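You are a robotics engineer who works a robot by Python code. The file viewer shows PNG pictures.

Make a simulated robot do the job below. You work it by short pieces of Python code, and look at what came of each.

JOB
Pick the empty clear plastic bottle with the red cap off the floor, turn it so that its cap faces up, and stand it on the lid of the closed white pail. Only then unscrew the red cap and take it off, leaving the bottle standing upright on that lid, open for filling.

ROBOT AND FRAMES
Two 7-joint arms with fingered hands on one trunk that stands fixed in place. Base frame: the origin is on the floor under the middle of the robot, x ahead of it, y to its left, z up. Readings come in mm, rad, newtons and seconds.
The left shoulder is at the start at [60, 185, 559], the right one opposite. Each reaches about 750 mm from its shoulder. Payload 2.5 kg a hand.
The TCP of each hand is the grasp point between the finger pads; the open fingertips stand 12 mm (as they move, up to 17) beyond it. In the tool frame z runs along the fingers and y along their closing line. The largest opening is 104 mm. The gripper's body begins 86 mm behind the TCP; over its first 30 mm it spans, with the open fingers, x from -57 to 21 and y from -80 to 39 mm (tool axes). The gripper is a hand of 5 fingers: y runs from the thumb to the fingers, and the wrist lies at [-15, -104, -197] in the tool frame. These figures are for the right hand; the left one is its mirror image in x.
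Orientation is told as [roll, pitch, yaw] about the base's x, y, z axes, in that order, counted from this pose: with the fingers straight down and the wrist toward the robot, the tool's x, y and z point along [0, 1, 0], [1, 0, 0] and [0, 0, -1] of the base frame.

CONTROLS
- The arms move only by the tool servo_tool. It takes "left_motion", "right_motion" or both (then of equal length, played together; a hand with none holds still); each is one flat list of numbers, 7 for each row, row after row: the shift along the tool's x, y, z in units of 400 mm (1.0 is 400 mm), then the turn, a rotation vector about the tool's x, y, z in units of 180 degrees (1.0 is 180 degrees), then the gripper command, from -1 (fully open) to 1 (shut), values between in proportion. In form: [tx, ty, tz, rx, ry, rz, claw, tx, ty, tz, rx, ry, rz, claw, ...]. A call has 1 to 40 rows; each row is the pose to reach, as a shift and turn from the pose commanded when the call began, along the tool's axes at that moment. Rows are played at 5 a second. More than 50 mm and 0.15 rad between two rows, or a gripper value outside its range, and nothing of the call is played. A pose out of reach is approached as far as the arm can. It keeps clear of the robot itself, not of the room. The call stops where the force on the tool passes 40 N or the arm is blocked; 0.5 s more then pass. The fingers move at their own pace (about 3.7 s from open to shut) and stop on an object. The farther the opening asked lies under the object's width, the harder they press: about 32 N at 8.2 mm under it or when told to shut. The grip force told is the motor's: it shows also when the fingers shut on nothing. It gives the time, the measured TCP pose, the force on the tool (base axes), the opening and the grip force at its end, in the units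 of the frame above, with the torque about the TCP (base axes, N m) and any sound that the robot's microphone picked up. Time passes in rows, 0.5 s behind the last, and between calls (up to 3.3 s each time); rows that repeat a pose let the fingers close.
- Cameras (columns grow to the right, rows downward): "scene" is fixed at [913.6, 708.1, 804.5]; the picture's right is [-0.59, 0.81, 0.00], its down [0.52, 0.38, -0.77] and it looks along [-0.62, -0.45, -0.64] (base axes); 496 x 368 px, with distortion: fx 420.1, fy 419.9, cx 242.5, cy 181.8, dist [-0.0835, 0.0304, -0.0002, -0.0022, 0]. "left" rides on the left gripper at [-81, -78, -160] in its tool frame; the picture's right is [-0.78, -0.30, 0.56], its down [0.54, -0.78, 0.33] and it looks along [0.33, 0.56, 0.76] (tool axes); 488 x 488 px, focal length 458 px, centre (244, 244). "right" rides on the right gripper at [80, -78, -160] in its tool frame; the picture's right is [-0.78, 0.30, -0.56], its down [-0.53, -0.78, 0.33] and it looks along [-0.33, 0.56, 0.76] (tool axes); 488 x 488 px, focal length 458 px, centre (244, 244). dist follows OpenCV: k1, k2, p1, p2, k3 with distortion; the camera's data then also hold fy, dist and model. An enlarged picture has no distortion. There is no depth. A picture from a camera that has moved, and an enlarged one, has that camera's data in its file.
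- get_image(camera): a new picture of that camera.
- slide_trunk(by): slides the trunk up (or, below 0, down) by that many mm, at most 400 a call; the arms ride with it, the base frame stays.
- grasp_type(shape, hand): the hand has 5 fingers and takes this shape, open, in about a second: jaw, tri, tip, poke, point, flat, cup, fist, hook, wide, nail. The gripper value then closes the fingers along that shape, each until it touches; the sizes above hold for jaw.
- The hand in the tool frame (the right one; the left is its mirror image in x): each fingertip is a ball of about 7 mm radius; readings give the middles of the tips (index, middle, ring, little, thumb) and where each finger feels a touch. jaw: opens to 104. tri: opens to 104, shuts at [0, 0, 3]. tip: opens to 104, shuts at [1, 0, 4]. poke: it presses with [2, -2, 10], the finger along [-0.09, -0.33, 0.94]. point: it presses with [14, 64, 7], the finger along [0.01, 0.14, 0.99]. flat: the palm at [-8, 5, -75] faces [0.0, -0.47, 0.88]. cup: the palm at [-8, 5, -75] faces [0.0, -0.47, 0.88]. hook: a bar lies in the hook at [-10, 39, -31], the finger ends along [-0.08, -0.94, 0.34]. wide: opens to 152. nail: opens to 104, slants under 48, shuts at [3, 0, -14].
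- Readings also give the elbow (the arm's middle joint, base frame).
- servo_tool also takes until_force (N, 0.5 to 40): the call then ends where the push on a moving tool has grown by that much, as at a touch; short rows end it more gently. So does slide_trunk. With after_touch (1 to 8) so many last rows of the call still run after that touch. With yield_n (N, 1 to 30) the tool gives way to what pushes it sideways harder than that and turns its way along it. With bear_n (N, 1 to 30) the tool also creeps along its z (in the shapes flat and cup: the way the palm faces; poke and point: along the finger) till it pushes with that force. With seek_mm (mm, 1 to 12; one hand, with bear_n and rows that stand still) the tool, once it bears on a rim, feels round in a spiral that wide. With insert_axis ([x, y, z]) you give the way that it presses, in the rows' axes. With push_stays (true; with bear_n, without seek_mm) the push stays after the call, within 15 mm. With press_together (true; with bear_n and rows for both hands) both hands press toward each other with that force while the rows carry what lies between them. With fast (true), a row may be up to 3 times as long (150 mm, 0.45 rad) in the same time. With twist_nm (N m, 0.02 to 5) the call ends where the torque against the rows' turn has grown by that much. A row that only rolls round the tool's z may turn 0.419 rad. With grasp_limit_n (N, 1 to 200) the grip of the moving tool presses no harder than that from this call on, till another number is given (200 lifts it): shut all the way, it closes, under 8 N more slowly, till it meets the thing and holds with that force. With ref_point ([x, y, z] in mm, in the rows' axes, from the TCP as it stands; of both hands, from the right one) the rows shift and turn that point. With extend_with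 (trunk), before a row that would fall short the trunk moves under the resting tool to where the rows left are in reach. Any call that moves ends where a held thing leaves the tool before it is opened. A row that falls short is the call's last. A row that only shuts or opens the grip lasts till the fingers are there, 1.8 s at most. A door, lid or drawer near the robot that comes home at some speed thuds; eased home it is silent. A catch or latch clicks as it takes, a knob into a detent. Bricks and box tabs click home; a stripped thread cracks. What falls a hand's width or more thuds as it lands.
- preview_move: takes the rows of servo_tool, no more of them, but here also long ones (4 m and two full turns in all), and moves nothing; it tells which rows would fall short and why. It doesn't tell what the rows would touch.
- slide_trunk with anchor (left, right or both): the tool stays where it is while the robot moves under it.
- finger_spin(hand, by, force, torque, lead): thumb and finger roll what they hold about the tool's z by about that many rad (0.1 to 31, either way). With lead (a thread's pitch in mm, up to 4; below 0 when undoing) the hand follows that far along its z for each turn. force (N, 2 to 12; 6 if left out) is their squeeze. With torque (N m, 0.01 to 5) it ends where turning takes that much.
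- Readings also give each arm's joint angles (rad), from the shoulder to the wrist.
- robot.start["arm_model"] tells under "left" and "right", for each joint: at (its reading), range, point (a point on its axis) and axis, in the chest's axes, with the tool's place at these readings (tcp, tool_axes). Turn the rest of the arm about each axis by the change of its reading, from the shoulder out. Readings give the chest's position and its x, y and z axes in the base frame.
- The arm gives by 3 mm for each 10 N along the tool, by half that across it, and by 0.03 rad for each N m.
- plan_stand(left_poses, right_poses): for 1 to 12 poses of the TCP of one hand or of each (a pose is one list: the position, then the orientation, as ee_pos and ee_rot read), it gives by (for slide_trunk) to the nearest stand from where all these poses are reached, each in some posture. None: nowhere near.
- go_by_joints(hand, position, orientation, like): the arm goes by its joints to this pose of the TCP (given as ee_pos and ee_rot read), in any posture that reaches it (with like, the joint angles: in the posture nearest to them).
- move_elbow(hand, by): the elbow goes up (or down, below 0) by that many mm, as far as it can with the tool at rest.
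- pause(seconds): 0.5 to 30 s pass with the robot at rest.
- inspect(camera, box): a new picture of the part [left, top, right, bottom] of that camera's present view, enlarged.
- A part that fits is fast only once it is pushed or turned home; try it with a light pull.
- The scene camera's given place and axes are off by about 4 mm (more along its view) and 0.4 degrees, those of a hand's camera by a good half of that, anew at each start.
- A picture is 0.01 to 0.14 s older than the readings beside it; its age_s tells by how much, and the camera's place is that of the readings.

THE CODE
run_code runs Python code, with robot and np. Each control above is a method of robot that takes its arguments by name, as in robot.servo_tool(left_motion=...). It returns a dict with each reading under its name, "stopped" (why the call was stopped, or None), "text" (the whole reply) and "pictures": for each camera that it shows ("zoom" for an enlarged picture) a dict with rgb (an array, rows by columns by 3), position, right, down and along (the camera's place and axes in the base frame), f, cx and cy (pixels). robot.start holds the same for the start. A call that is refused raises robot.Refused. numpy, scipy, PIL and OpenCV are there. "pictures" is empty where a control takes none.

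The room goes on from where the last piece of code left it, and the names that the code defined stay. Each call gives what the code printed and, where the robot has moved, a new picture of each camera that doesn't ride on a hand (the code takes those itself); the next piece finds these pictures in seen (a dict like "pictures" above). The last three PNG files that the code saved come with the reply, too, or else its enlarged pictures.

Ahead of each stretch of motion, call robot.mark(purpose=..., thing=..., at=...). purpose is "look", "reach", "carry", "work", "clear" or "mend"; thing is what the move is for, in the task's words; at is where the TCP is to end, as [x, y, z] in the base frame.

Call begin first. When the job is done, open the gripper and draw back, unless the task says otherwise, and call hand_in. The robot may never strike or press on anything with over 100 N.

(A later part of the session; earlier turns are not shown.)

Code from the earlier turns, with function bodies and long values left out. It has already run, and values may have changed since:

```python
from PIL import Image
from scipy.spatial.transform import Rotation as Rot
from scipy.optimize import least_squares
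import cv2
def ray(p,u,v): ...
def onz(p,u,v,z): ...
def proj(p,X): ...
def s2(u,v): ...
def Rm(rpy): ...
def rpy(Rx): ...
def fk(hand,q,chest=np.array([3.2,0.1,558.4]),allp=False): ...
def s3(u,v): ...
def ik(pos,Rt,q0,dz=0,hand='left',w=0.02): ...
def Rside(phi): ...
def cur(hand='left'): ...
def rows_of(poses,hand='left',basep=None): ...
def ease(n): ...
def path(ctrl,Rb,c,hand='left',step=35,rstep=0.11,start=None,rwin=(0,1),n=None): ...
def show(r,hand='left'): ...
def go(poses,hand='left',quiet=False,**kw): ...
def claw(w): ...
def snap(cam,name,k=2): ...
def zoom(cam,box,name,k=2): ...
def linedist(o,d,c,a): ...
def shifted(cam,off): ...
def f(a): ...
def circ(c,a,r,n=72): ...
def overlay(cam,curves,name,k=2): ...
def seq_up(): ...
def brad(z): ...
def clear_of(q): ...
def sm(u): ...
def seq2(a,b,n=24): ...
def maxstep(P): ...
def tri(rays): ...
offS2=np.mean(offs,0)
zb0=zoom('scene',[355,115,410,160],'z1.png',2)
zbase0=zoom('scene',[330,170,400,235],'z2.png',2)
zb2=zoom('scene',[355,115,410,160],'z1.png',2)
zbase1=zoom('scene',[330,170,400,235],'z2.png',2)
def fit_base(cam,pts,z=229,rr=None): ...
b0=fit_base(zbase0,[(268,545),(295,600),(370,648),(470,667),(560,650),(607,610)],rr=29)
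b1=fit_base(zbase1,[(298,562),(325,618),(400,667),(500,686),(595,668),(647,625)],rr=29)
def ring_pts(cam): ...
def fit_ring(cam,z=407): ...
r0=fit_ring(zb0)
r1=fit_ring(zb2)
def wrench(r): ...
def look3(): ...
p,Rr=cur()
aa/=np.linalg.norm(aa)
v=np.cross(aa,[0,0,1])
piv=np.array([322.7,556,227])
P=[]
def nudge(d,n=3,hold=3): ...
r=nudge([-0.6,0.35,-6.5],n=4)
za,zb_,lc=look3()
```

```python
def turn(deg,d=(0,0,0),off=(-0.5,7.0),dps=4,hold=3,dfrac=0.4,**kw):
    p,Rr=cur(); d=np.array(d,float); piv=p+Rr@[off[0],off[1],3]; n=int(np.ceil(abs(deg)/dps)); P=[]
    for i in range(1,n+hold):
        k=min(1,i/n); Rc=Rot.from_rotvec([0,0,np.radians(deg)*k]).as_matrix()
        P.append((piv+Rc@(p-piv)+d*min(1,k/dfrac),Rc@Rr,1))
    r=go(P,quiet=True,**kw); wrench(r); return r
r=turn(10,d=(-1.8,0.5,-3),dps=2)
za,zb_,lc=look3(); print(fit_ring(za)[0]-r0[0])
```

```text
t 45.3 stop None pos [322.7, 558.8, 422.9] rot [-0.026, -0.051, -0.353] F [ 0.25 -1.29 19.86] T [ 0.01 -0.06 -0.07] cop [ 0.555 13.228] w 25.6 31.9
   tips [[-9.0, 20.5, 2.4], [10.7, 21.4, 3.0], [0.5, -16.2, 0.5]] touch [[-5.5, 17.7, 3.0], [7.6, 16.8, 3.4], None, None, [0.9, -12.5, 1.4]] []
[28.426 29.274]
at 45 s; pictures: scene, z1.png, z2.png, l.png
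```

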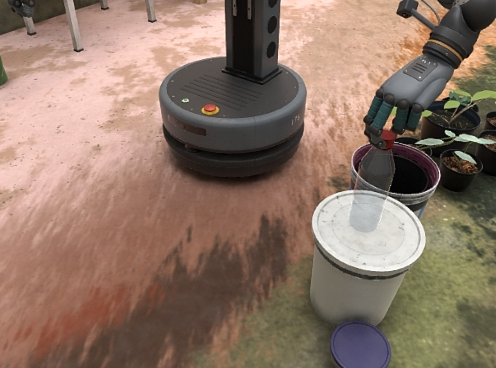

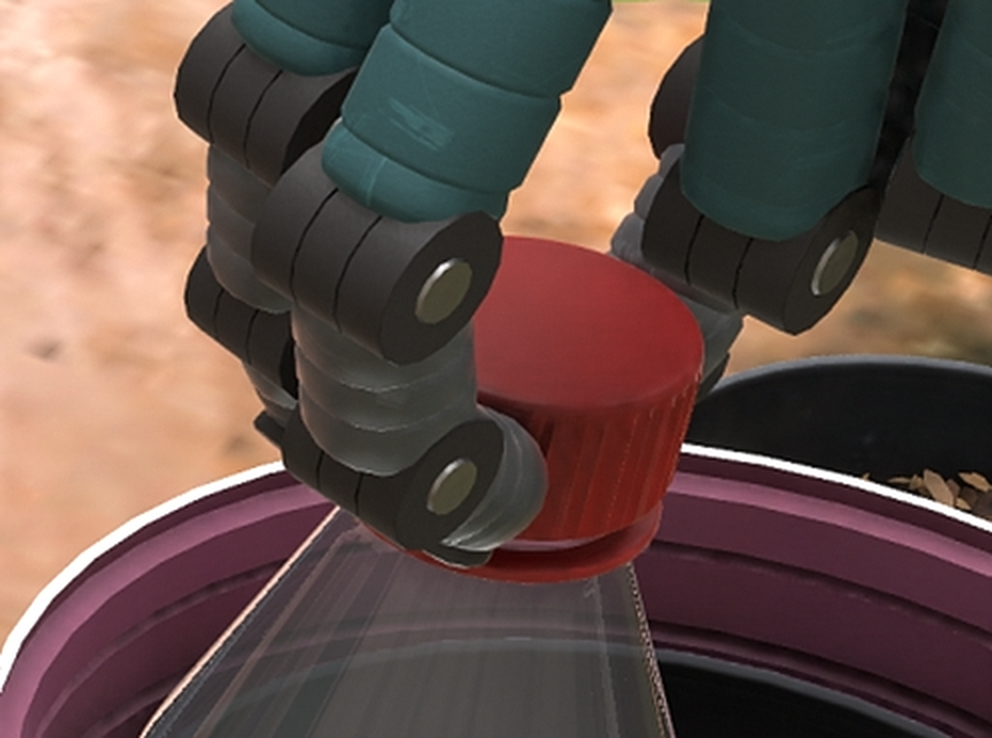

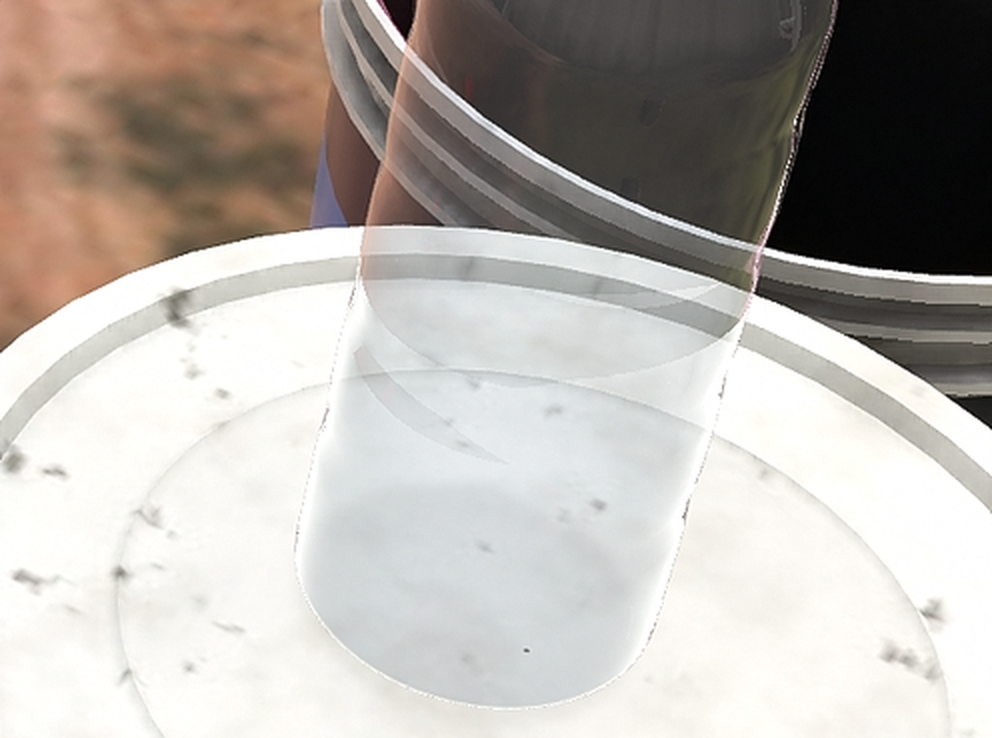

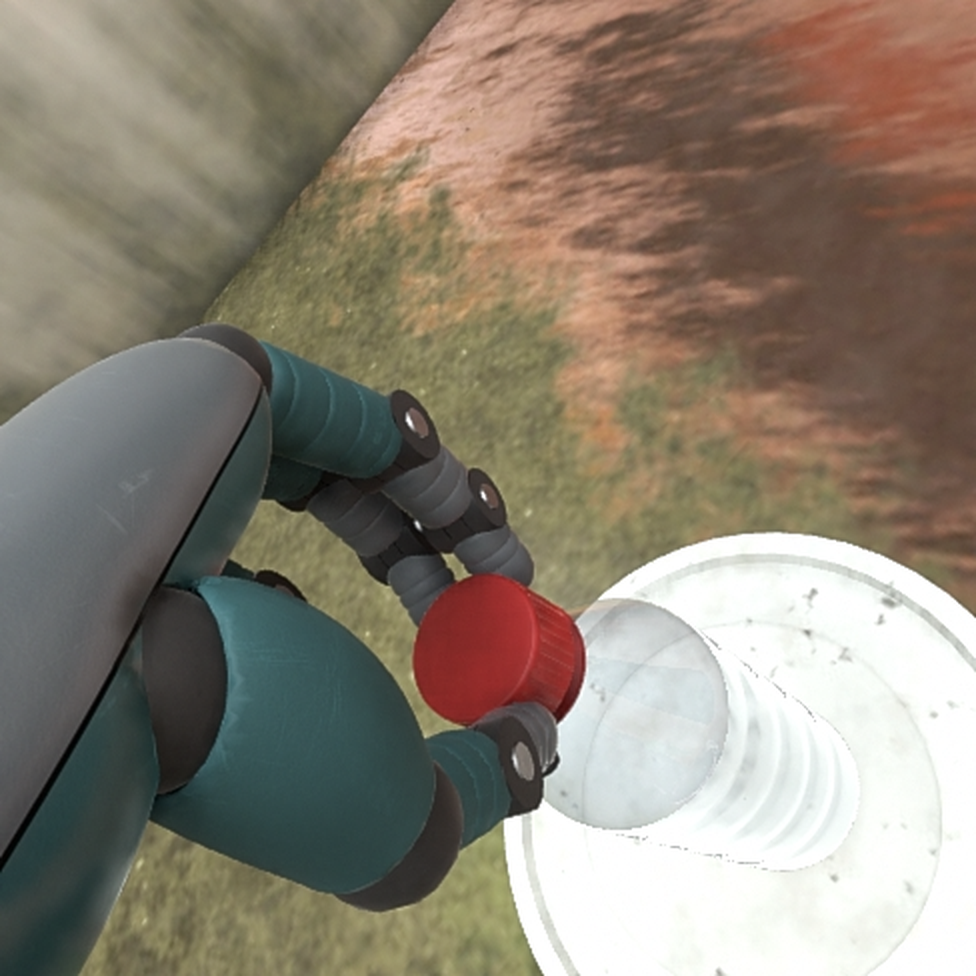

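```python
r=turn(35,d=(0.2,-0.9,-0.5),dps=5)
za2,zb_,lc=look3()
```

```text
t 47.1 stop None pos [321.6, 554.0, 423.1] rot [-0.021, -0.055, 0.251] F [ 0.6  -0.14 17.35] T [ 0.03 -0.08 -0.11] cop [-2.171  3.311] w 26.4 32.2
   tips [[-9.0, 20.5, 2.4], [10.4, 21.9, 2.3], [3.9, -15.4, 1.7]] touch [[-6.0, 16.0, 2.9], [8.3, 18.0, 2.6], None, None, [3.8, -12.7, 0.4]] []
at 47 s; pictures: scene, z1.png, z2.png, l.png
```

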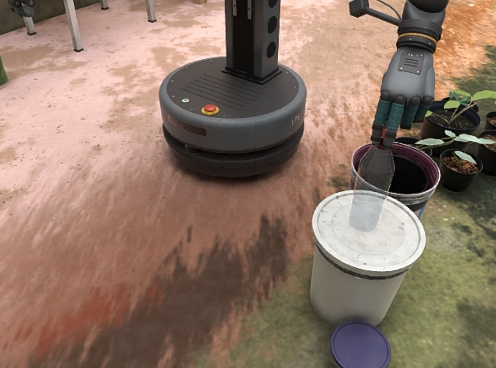

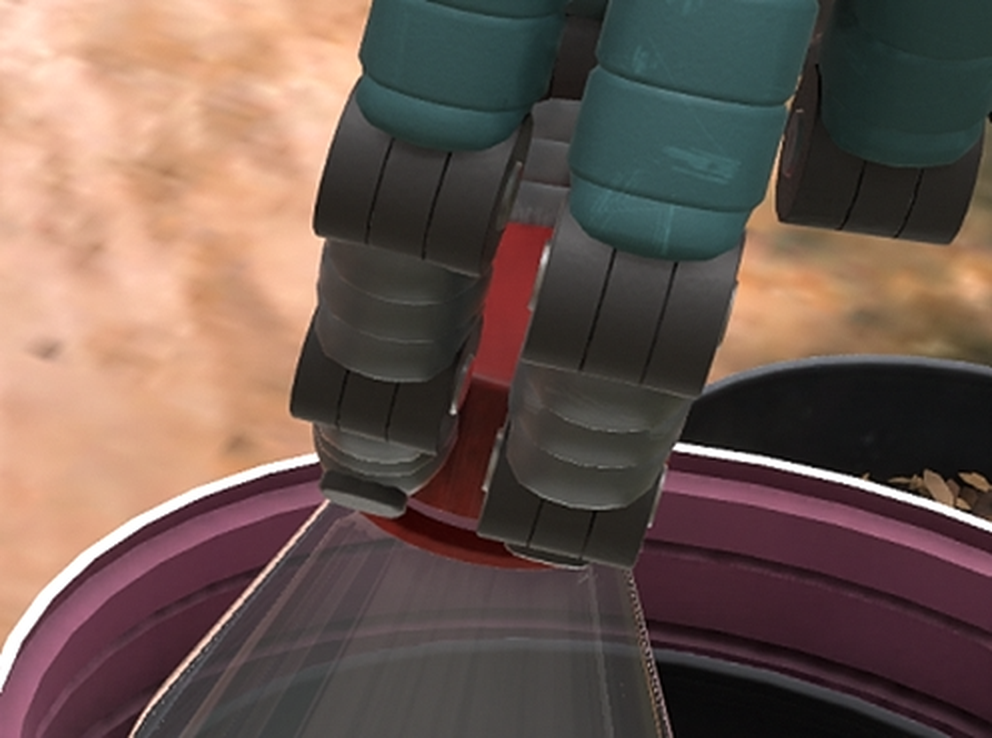

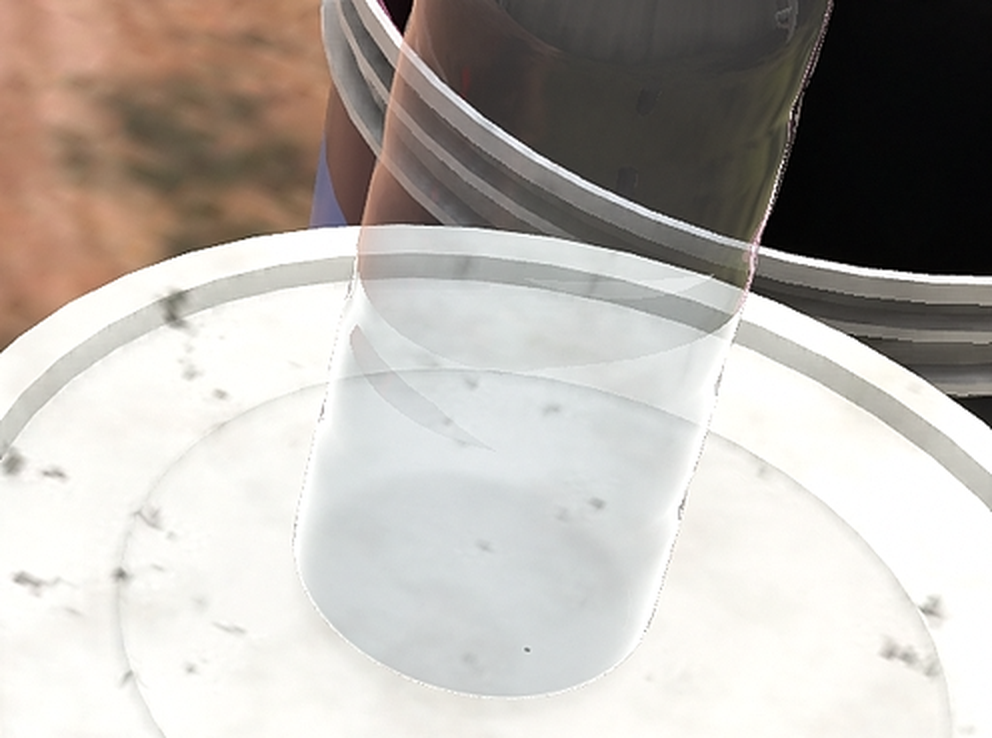

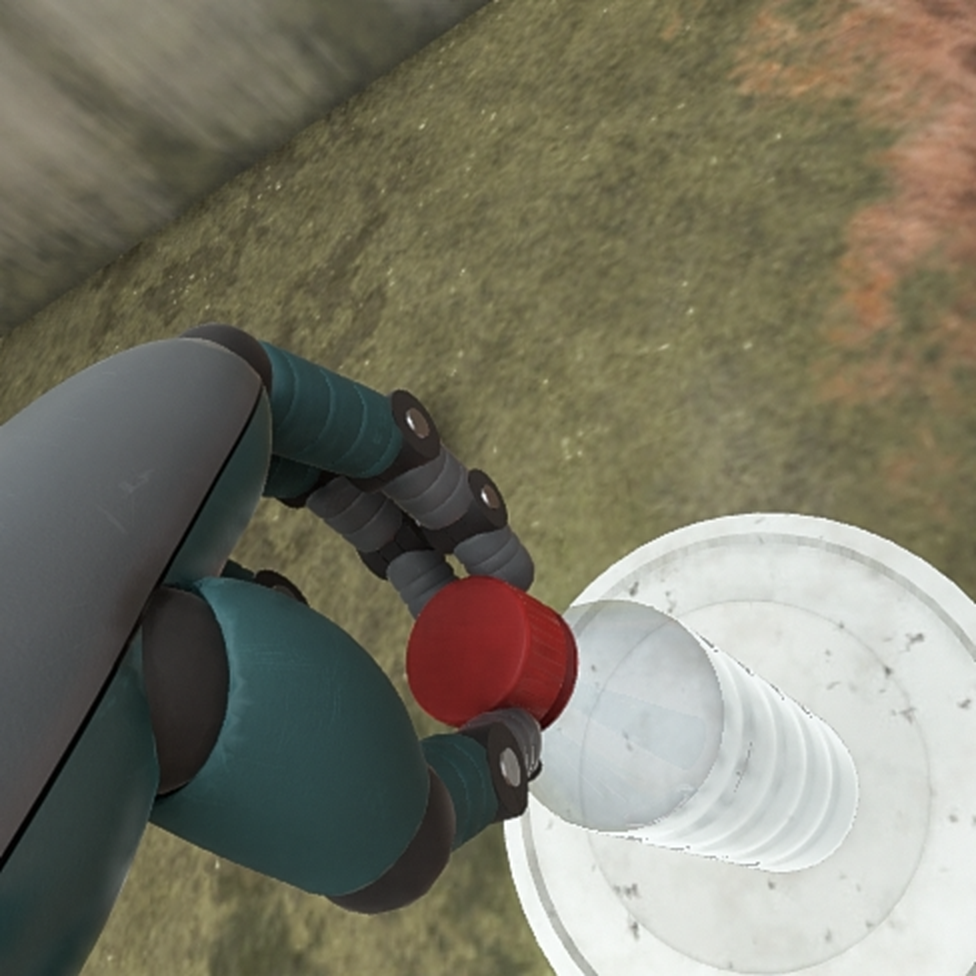

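```python
def crop(p,cx,cy,w=90,h=70,k=5): return Image.fromarray(p['rgb']).crop((cx-w,cy-h,cx+w,cy+h)).resize((2*w*k,2*h*k),Image.BICUBIC)
im=Image.new('RGB',(1600,1200))
for i,(pz,cx,cy) in enumerate(((zb0,220,230),(za,251,258),(za2,248,251))):
    im.paste(crop(pz,cx,cy,80,60,5),((i%2)*800,(i//2)*600))
im.save('z1.png')
lz=zoom('left',[190,270,310,390],'l.png')
```

```text
at 47 s; pictures: z1.png, l.png
```

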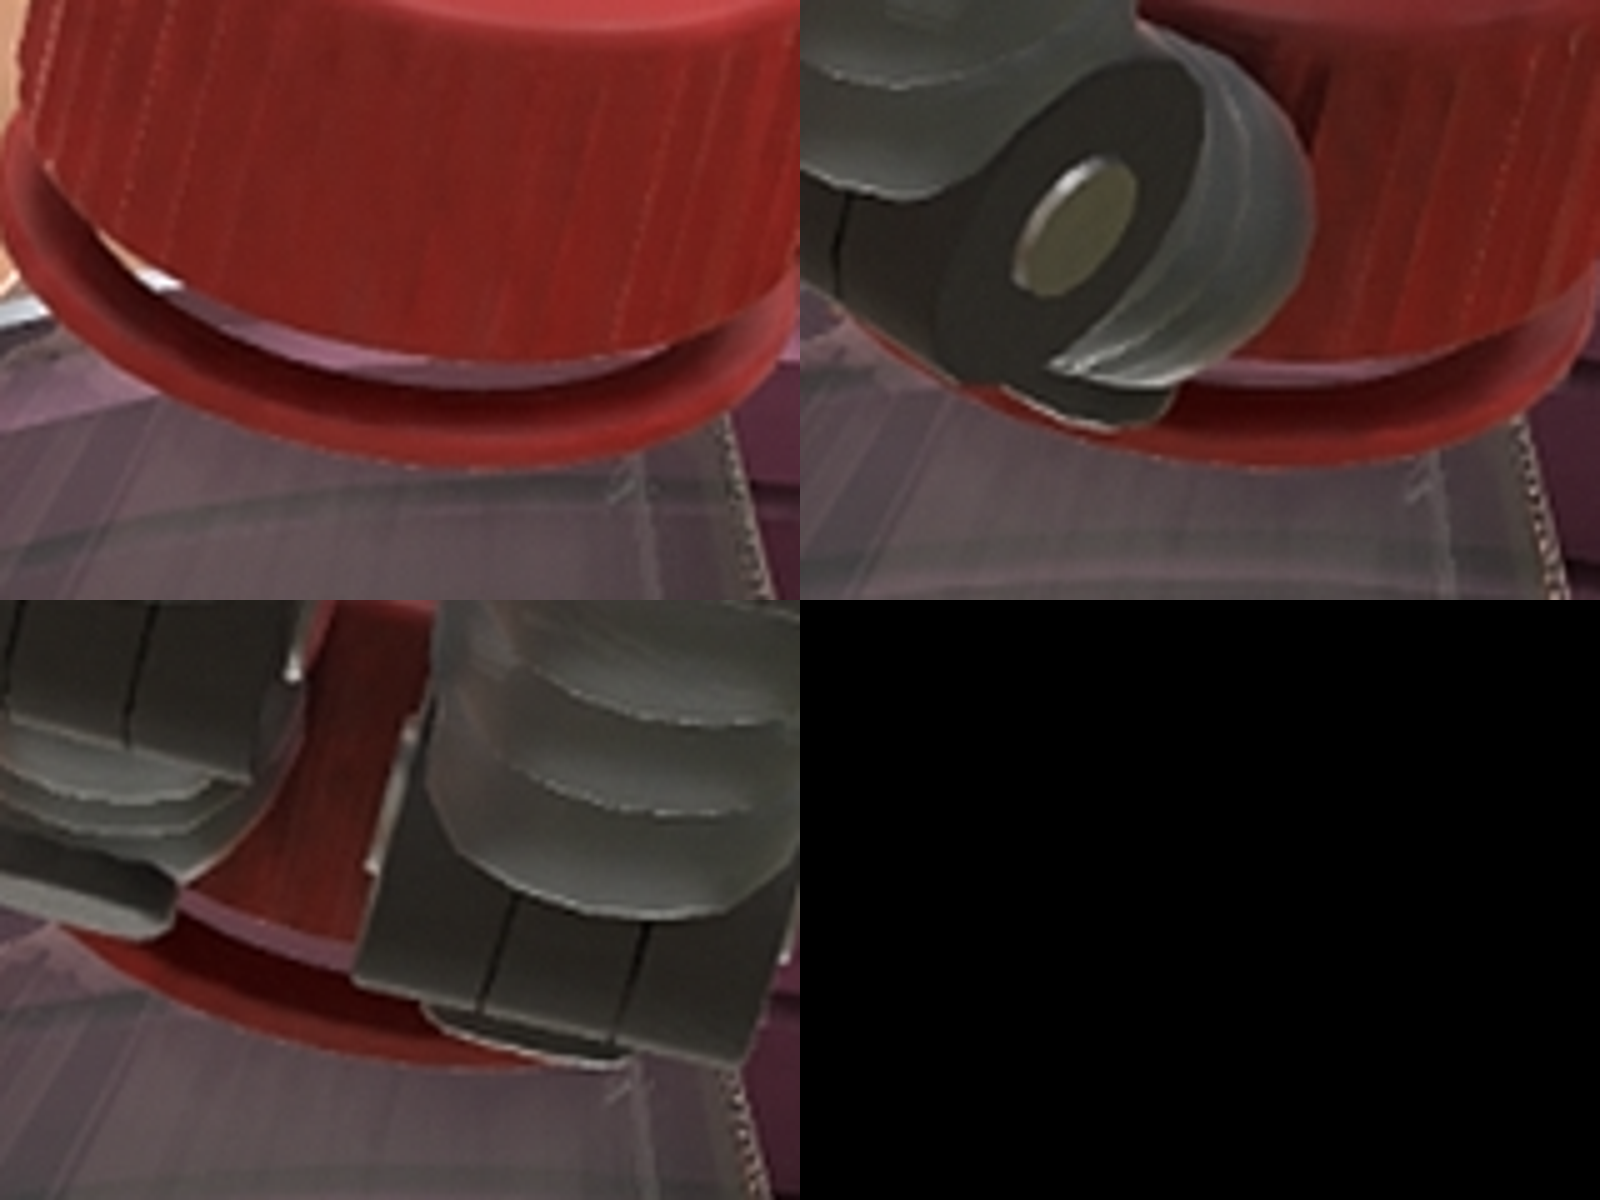

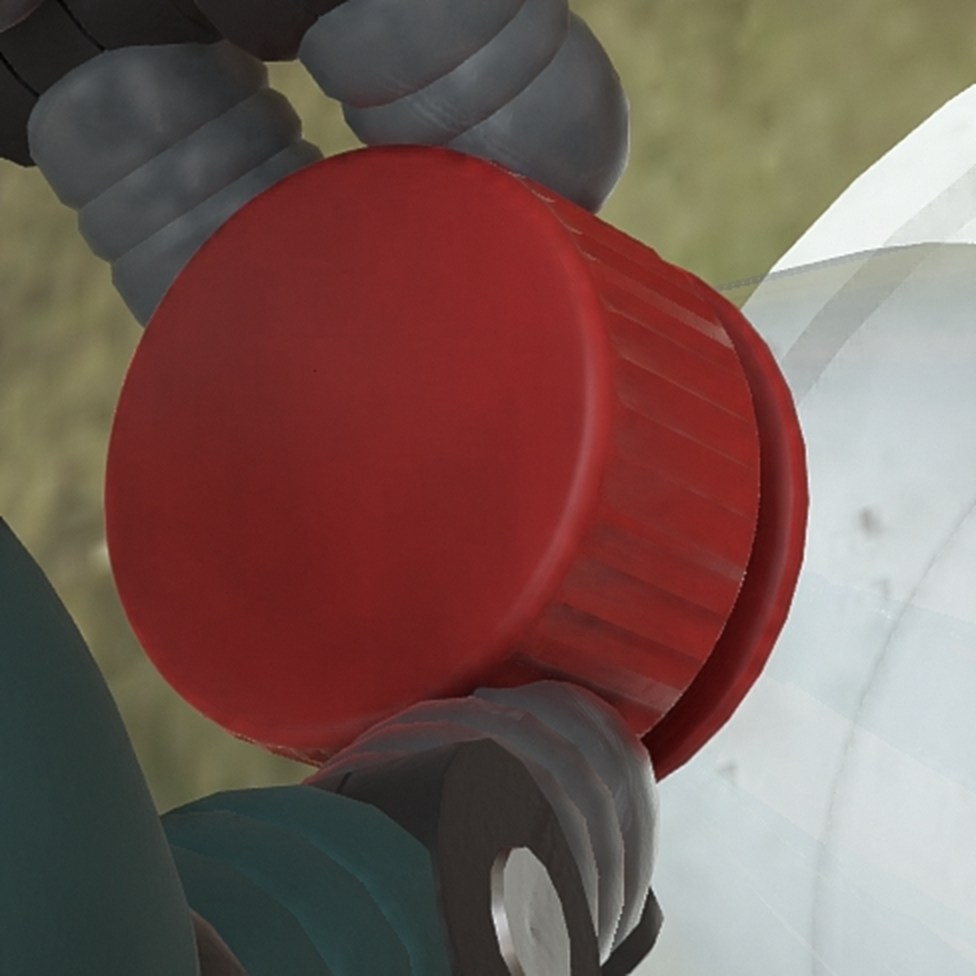

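```python
r=nudge([-2.8,-1.7,-8],n=5)
za3,zb_,lc=look3()
```

```text
t 48.6 stop None pos [320.7, 551.6, 421.6] rot [-0.016, -0.065, 0.253] F [-0.04  1.12 29.17] T [ 0.12 -0.06 -0.04] cop [ 2.324 -3.358] w 26.5 31.9
   tips [[-9.0, 20.5, 2.4], [10.4, 21.9, 2.3], [3.9, -15.4, 1.7]] touch [[-5.6, 15.7, 3.4], [8.7, 17.4, 2.0], None, None, [4.4, -12.3, 1.1]] []
at 49 s; pictures: scene, z1.png, z2.png, l.png
```

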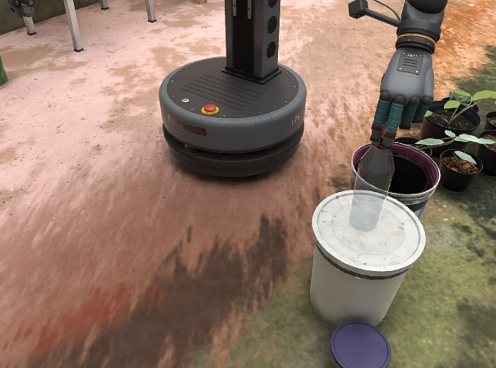

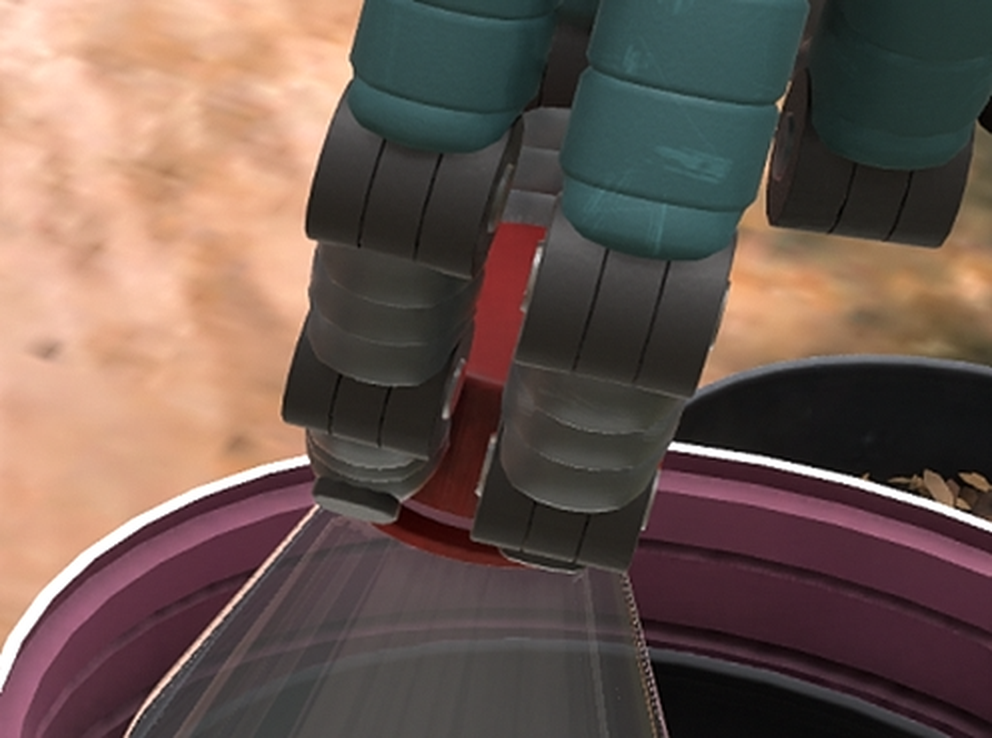

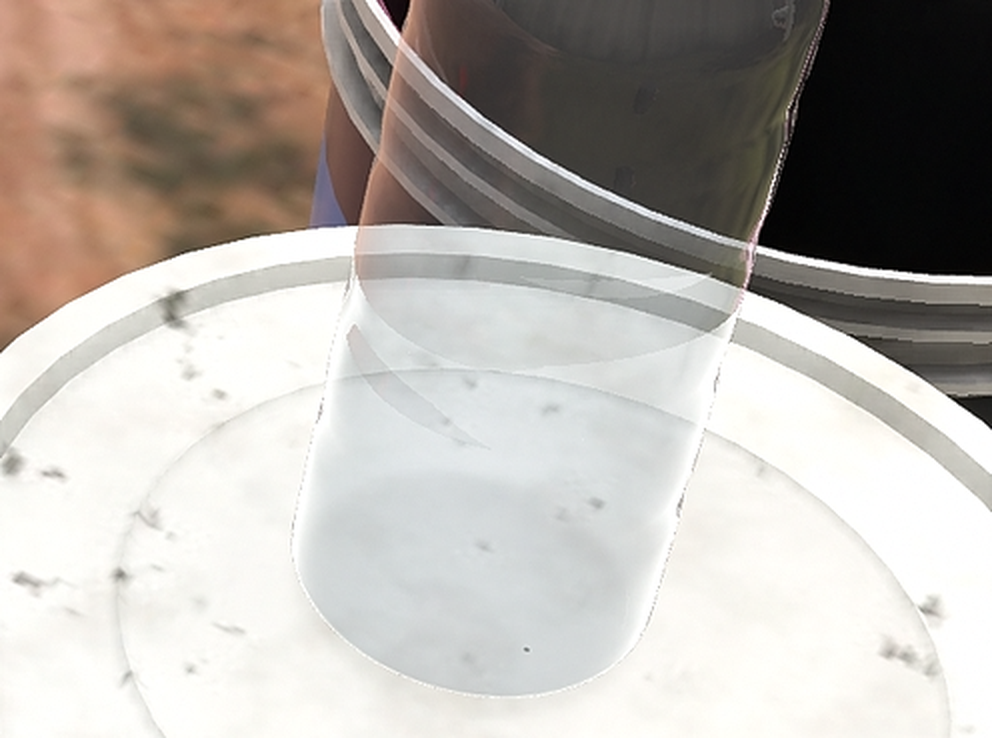

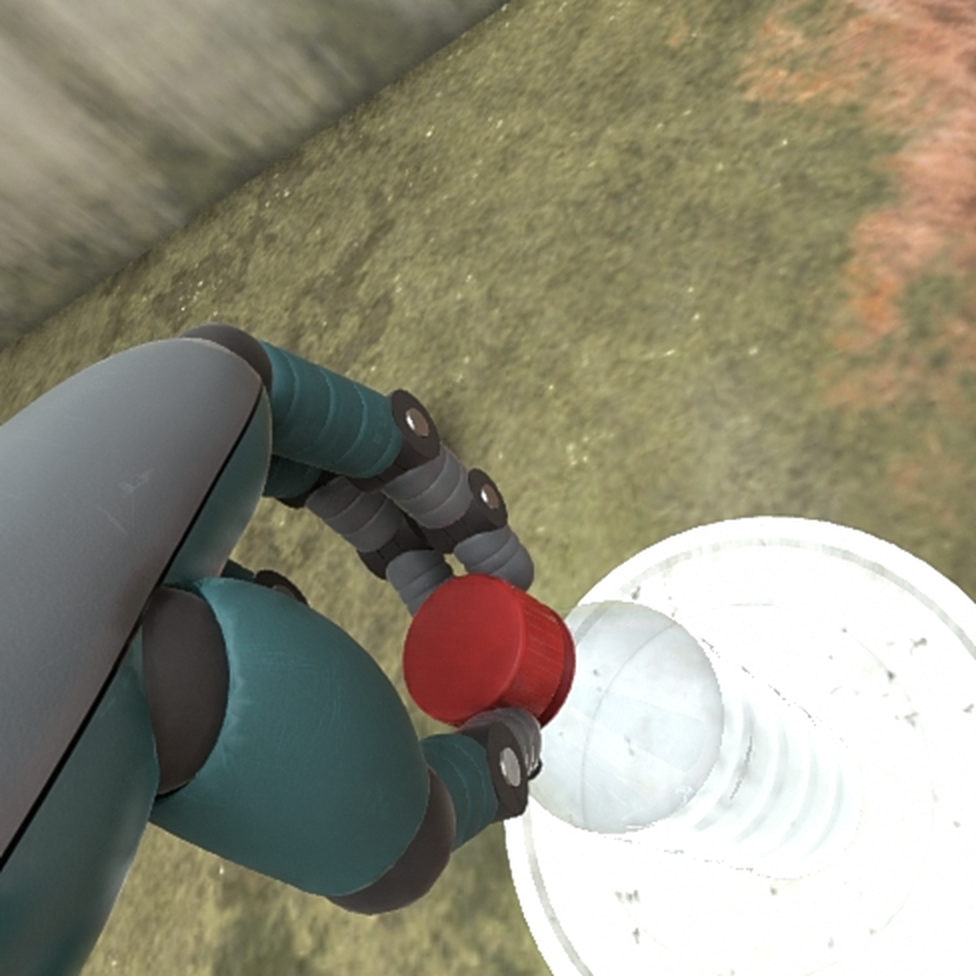

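```python
r=turn(40,d=(0,0,-1),off=(2.5,9.5),dps=8,hold=1)
za4,zb_,lc=look3()
```

```text
t 50.0 stop None pos [326.1, 548.3, 420.3] rot [-0.002, -0.072, 0.942] F [ 1.5  0.7 28.2] T [ 0.27 -0.01 -0.2 ] cop [-9.927  4.776] w 26.5 31.6
   tips [[-8.2, 16.2, 1.6], [9.2, 24.2, 3.6], [15.2, -14.0, -0.6]] touch [[-5.1, 14.0, 2.5], [8.8, 20.0, 2.4], None, None, [13.2, -9.6, -1.2]] []
at 50 s; pictures: scene, z1.png, z2.png, l.png
```

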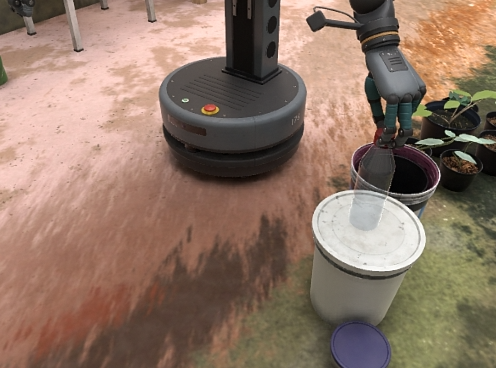

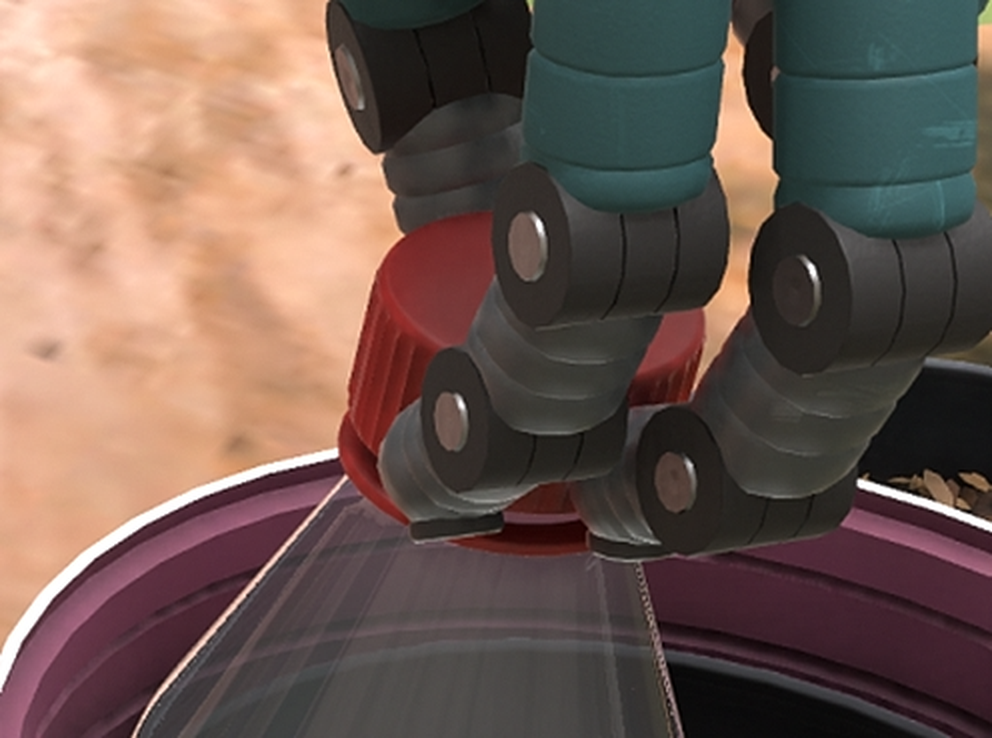

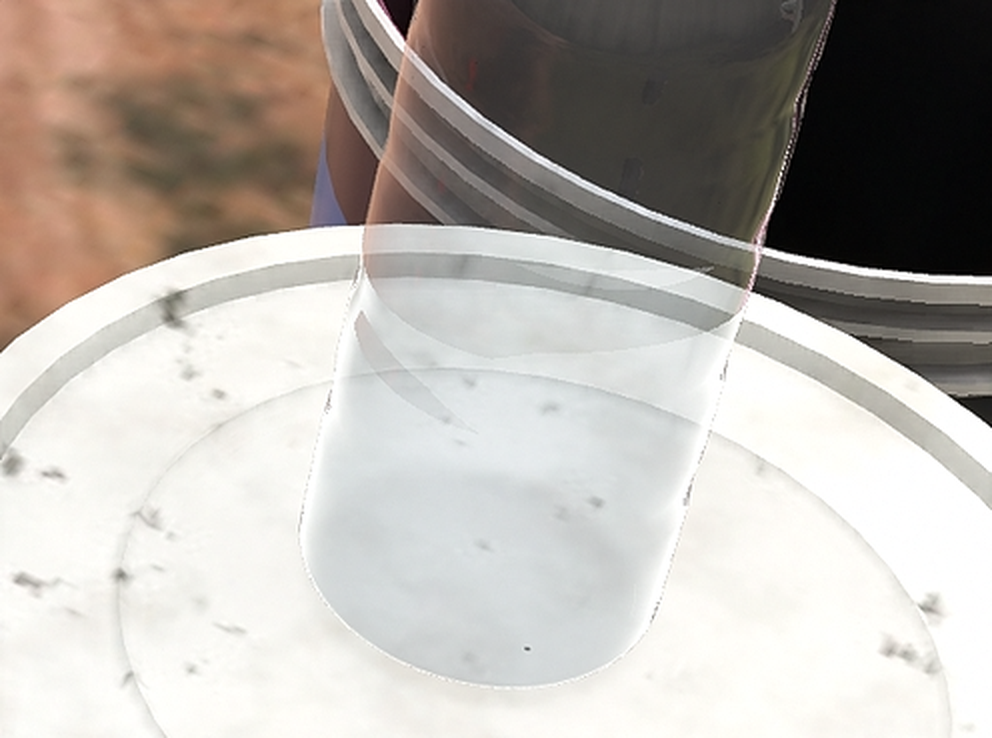

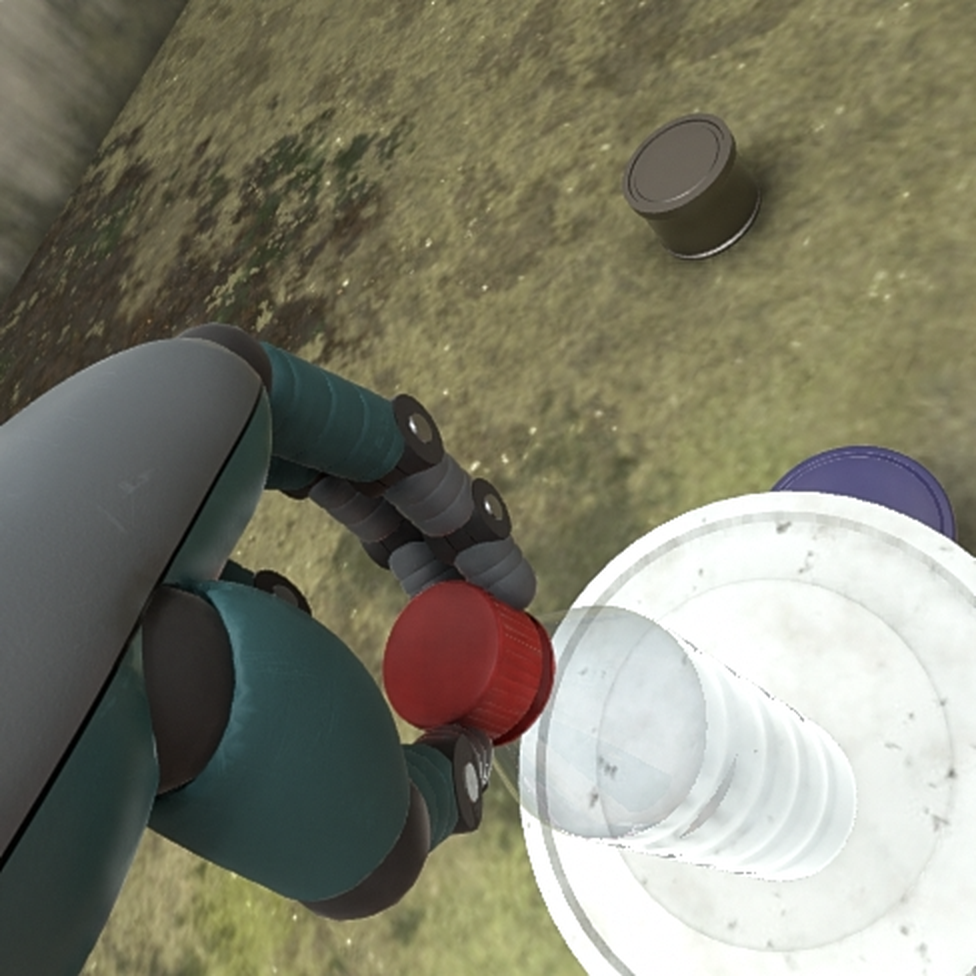

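```python
def avgzoom(cam,box,n=6):
    ps=[zoom(cam,box,None) for _ in range(n)]; p=dict(ps[0]); p['rgb']=np.mean([q['rgb'] for q in ps],0).astype(np.uint8); return p
za4=avgzoom('scene',[355,115,410,160],4)
im=Image.new('RGB',(1800,900))
for i,(pz,cx,cy) in enumerate(((zb0,220,185),(za4,250,199))):
    im.paste(crop(pz,cx,cy,90,90,5),(i*900,0))
im.save('z1.png')
lz2=zoom('left',[178,272,298,392],'l.png')
```

```text
at 50 s; pictures: z1.png, l.png
```

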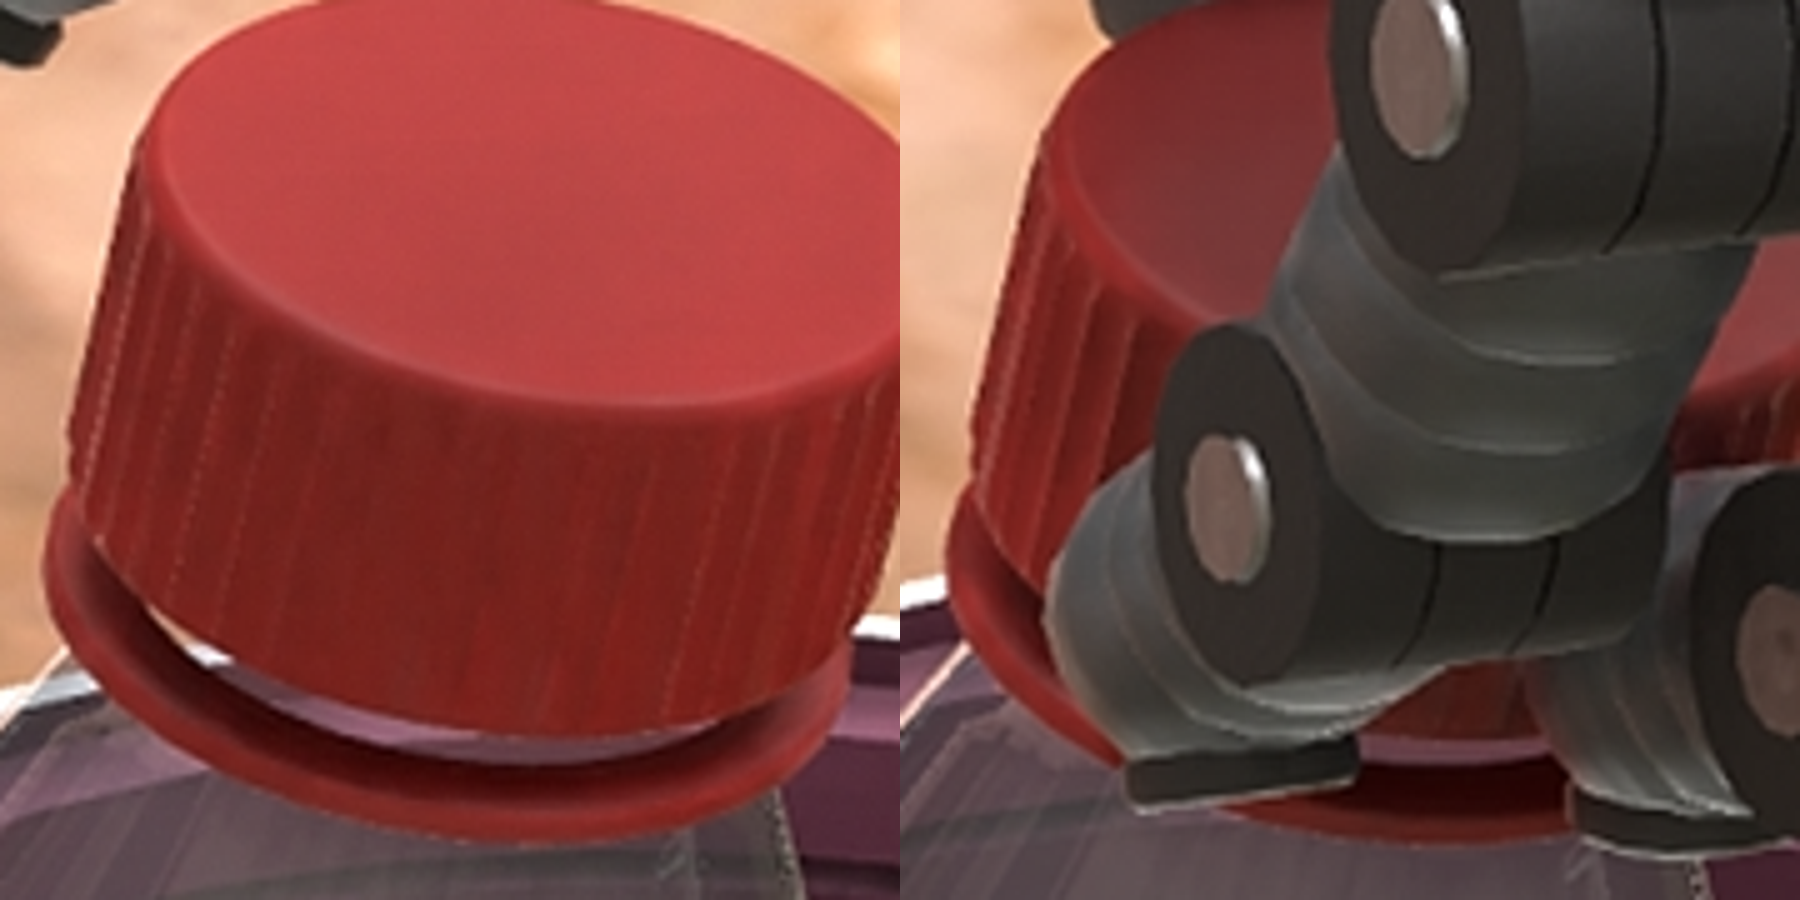

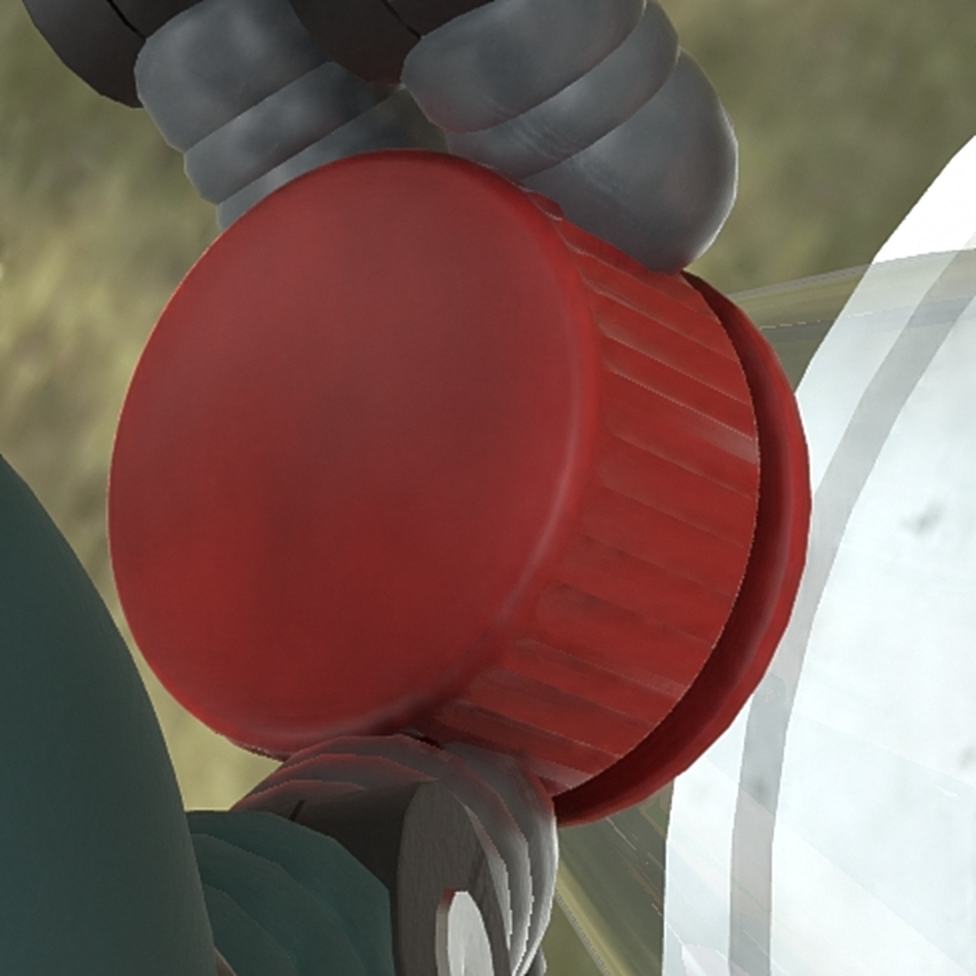

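```python
radial=np.array([0.57,0.82,0])
def keep_cap(steps,off0,F0,grip=1):
    # steps: (yaw change in degrees, cap's offset in the tool, push); the cap stays where it is
    p,Rr=cur(); cap=p+Rr@[off0[0],off0[1]+0.17*F0,0]+radial*0.08*F0; out=[]
    for deg,off,F in steps:
        Rn=Rot.from_rotvec([0,0,np.radians(deg)]).as_matrix()@Rr
        q=cap-Rn@[off[0],off[1]+0.17*F,0]-radial*0.08*F; q[2]=p[2]+(F0-F)*0.64
        out.append((q,Rn,grip))
    return out
robot.mark(purpose='mend',thing='the red cap: ease off, the bottle turned with it',at=[323,553,424])
st=[(-28*k,(8-7*k,5-1.5*k),28-10*k) for k in np.arange(1,6)/5]+[(-28,(1,3.5),F) for F in (14,10,6,3,3,3)]
r=go(keep_cap(st,(8,5),28),quiet=True); wrench(r)
za5,zb_,lc=look3()
```

```text
t 52.2 stop None pos [319.2, 558.2, 424.3] rot [-0.022, -0.045, 0.469] F [-0.33 -0.81  9.82] T [ 0.02  0.   -0.05] cop [ 6.63  18.311] w 26.5 32.3
   tips [[-7.9, 20.0, 3.6], [10.0, 20.2, 3.5], [2.3, -16.3, 0.9]] touch [[-6.1, 16.2, 2.8], [7.3, 18.5, 2.5], None, None, [2.3, -12.1, 1.1]] []
at 52 s; pictures: scene, z1.png, z2.png, l.png
```

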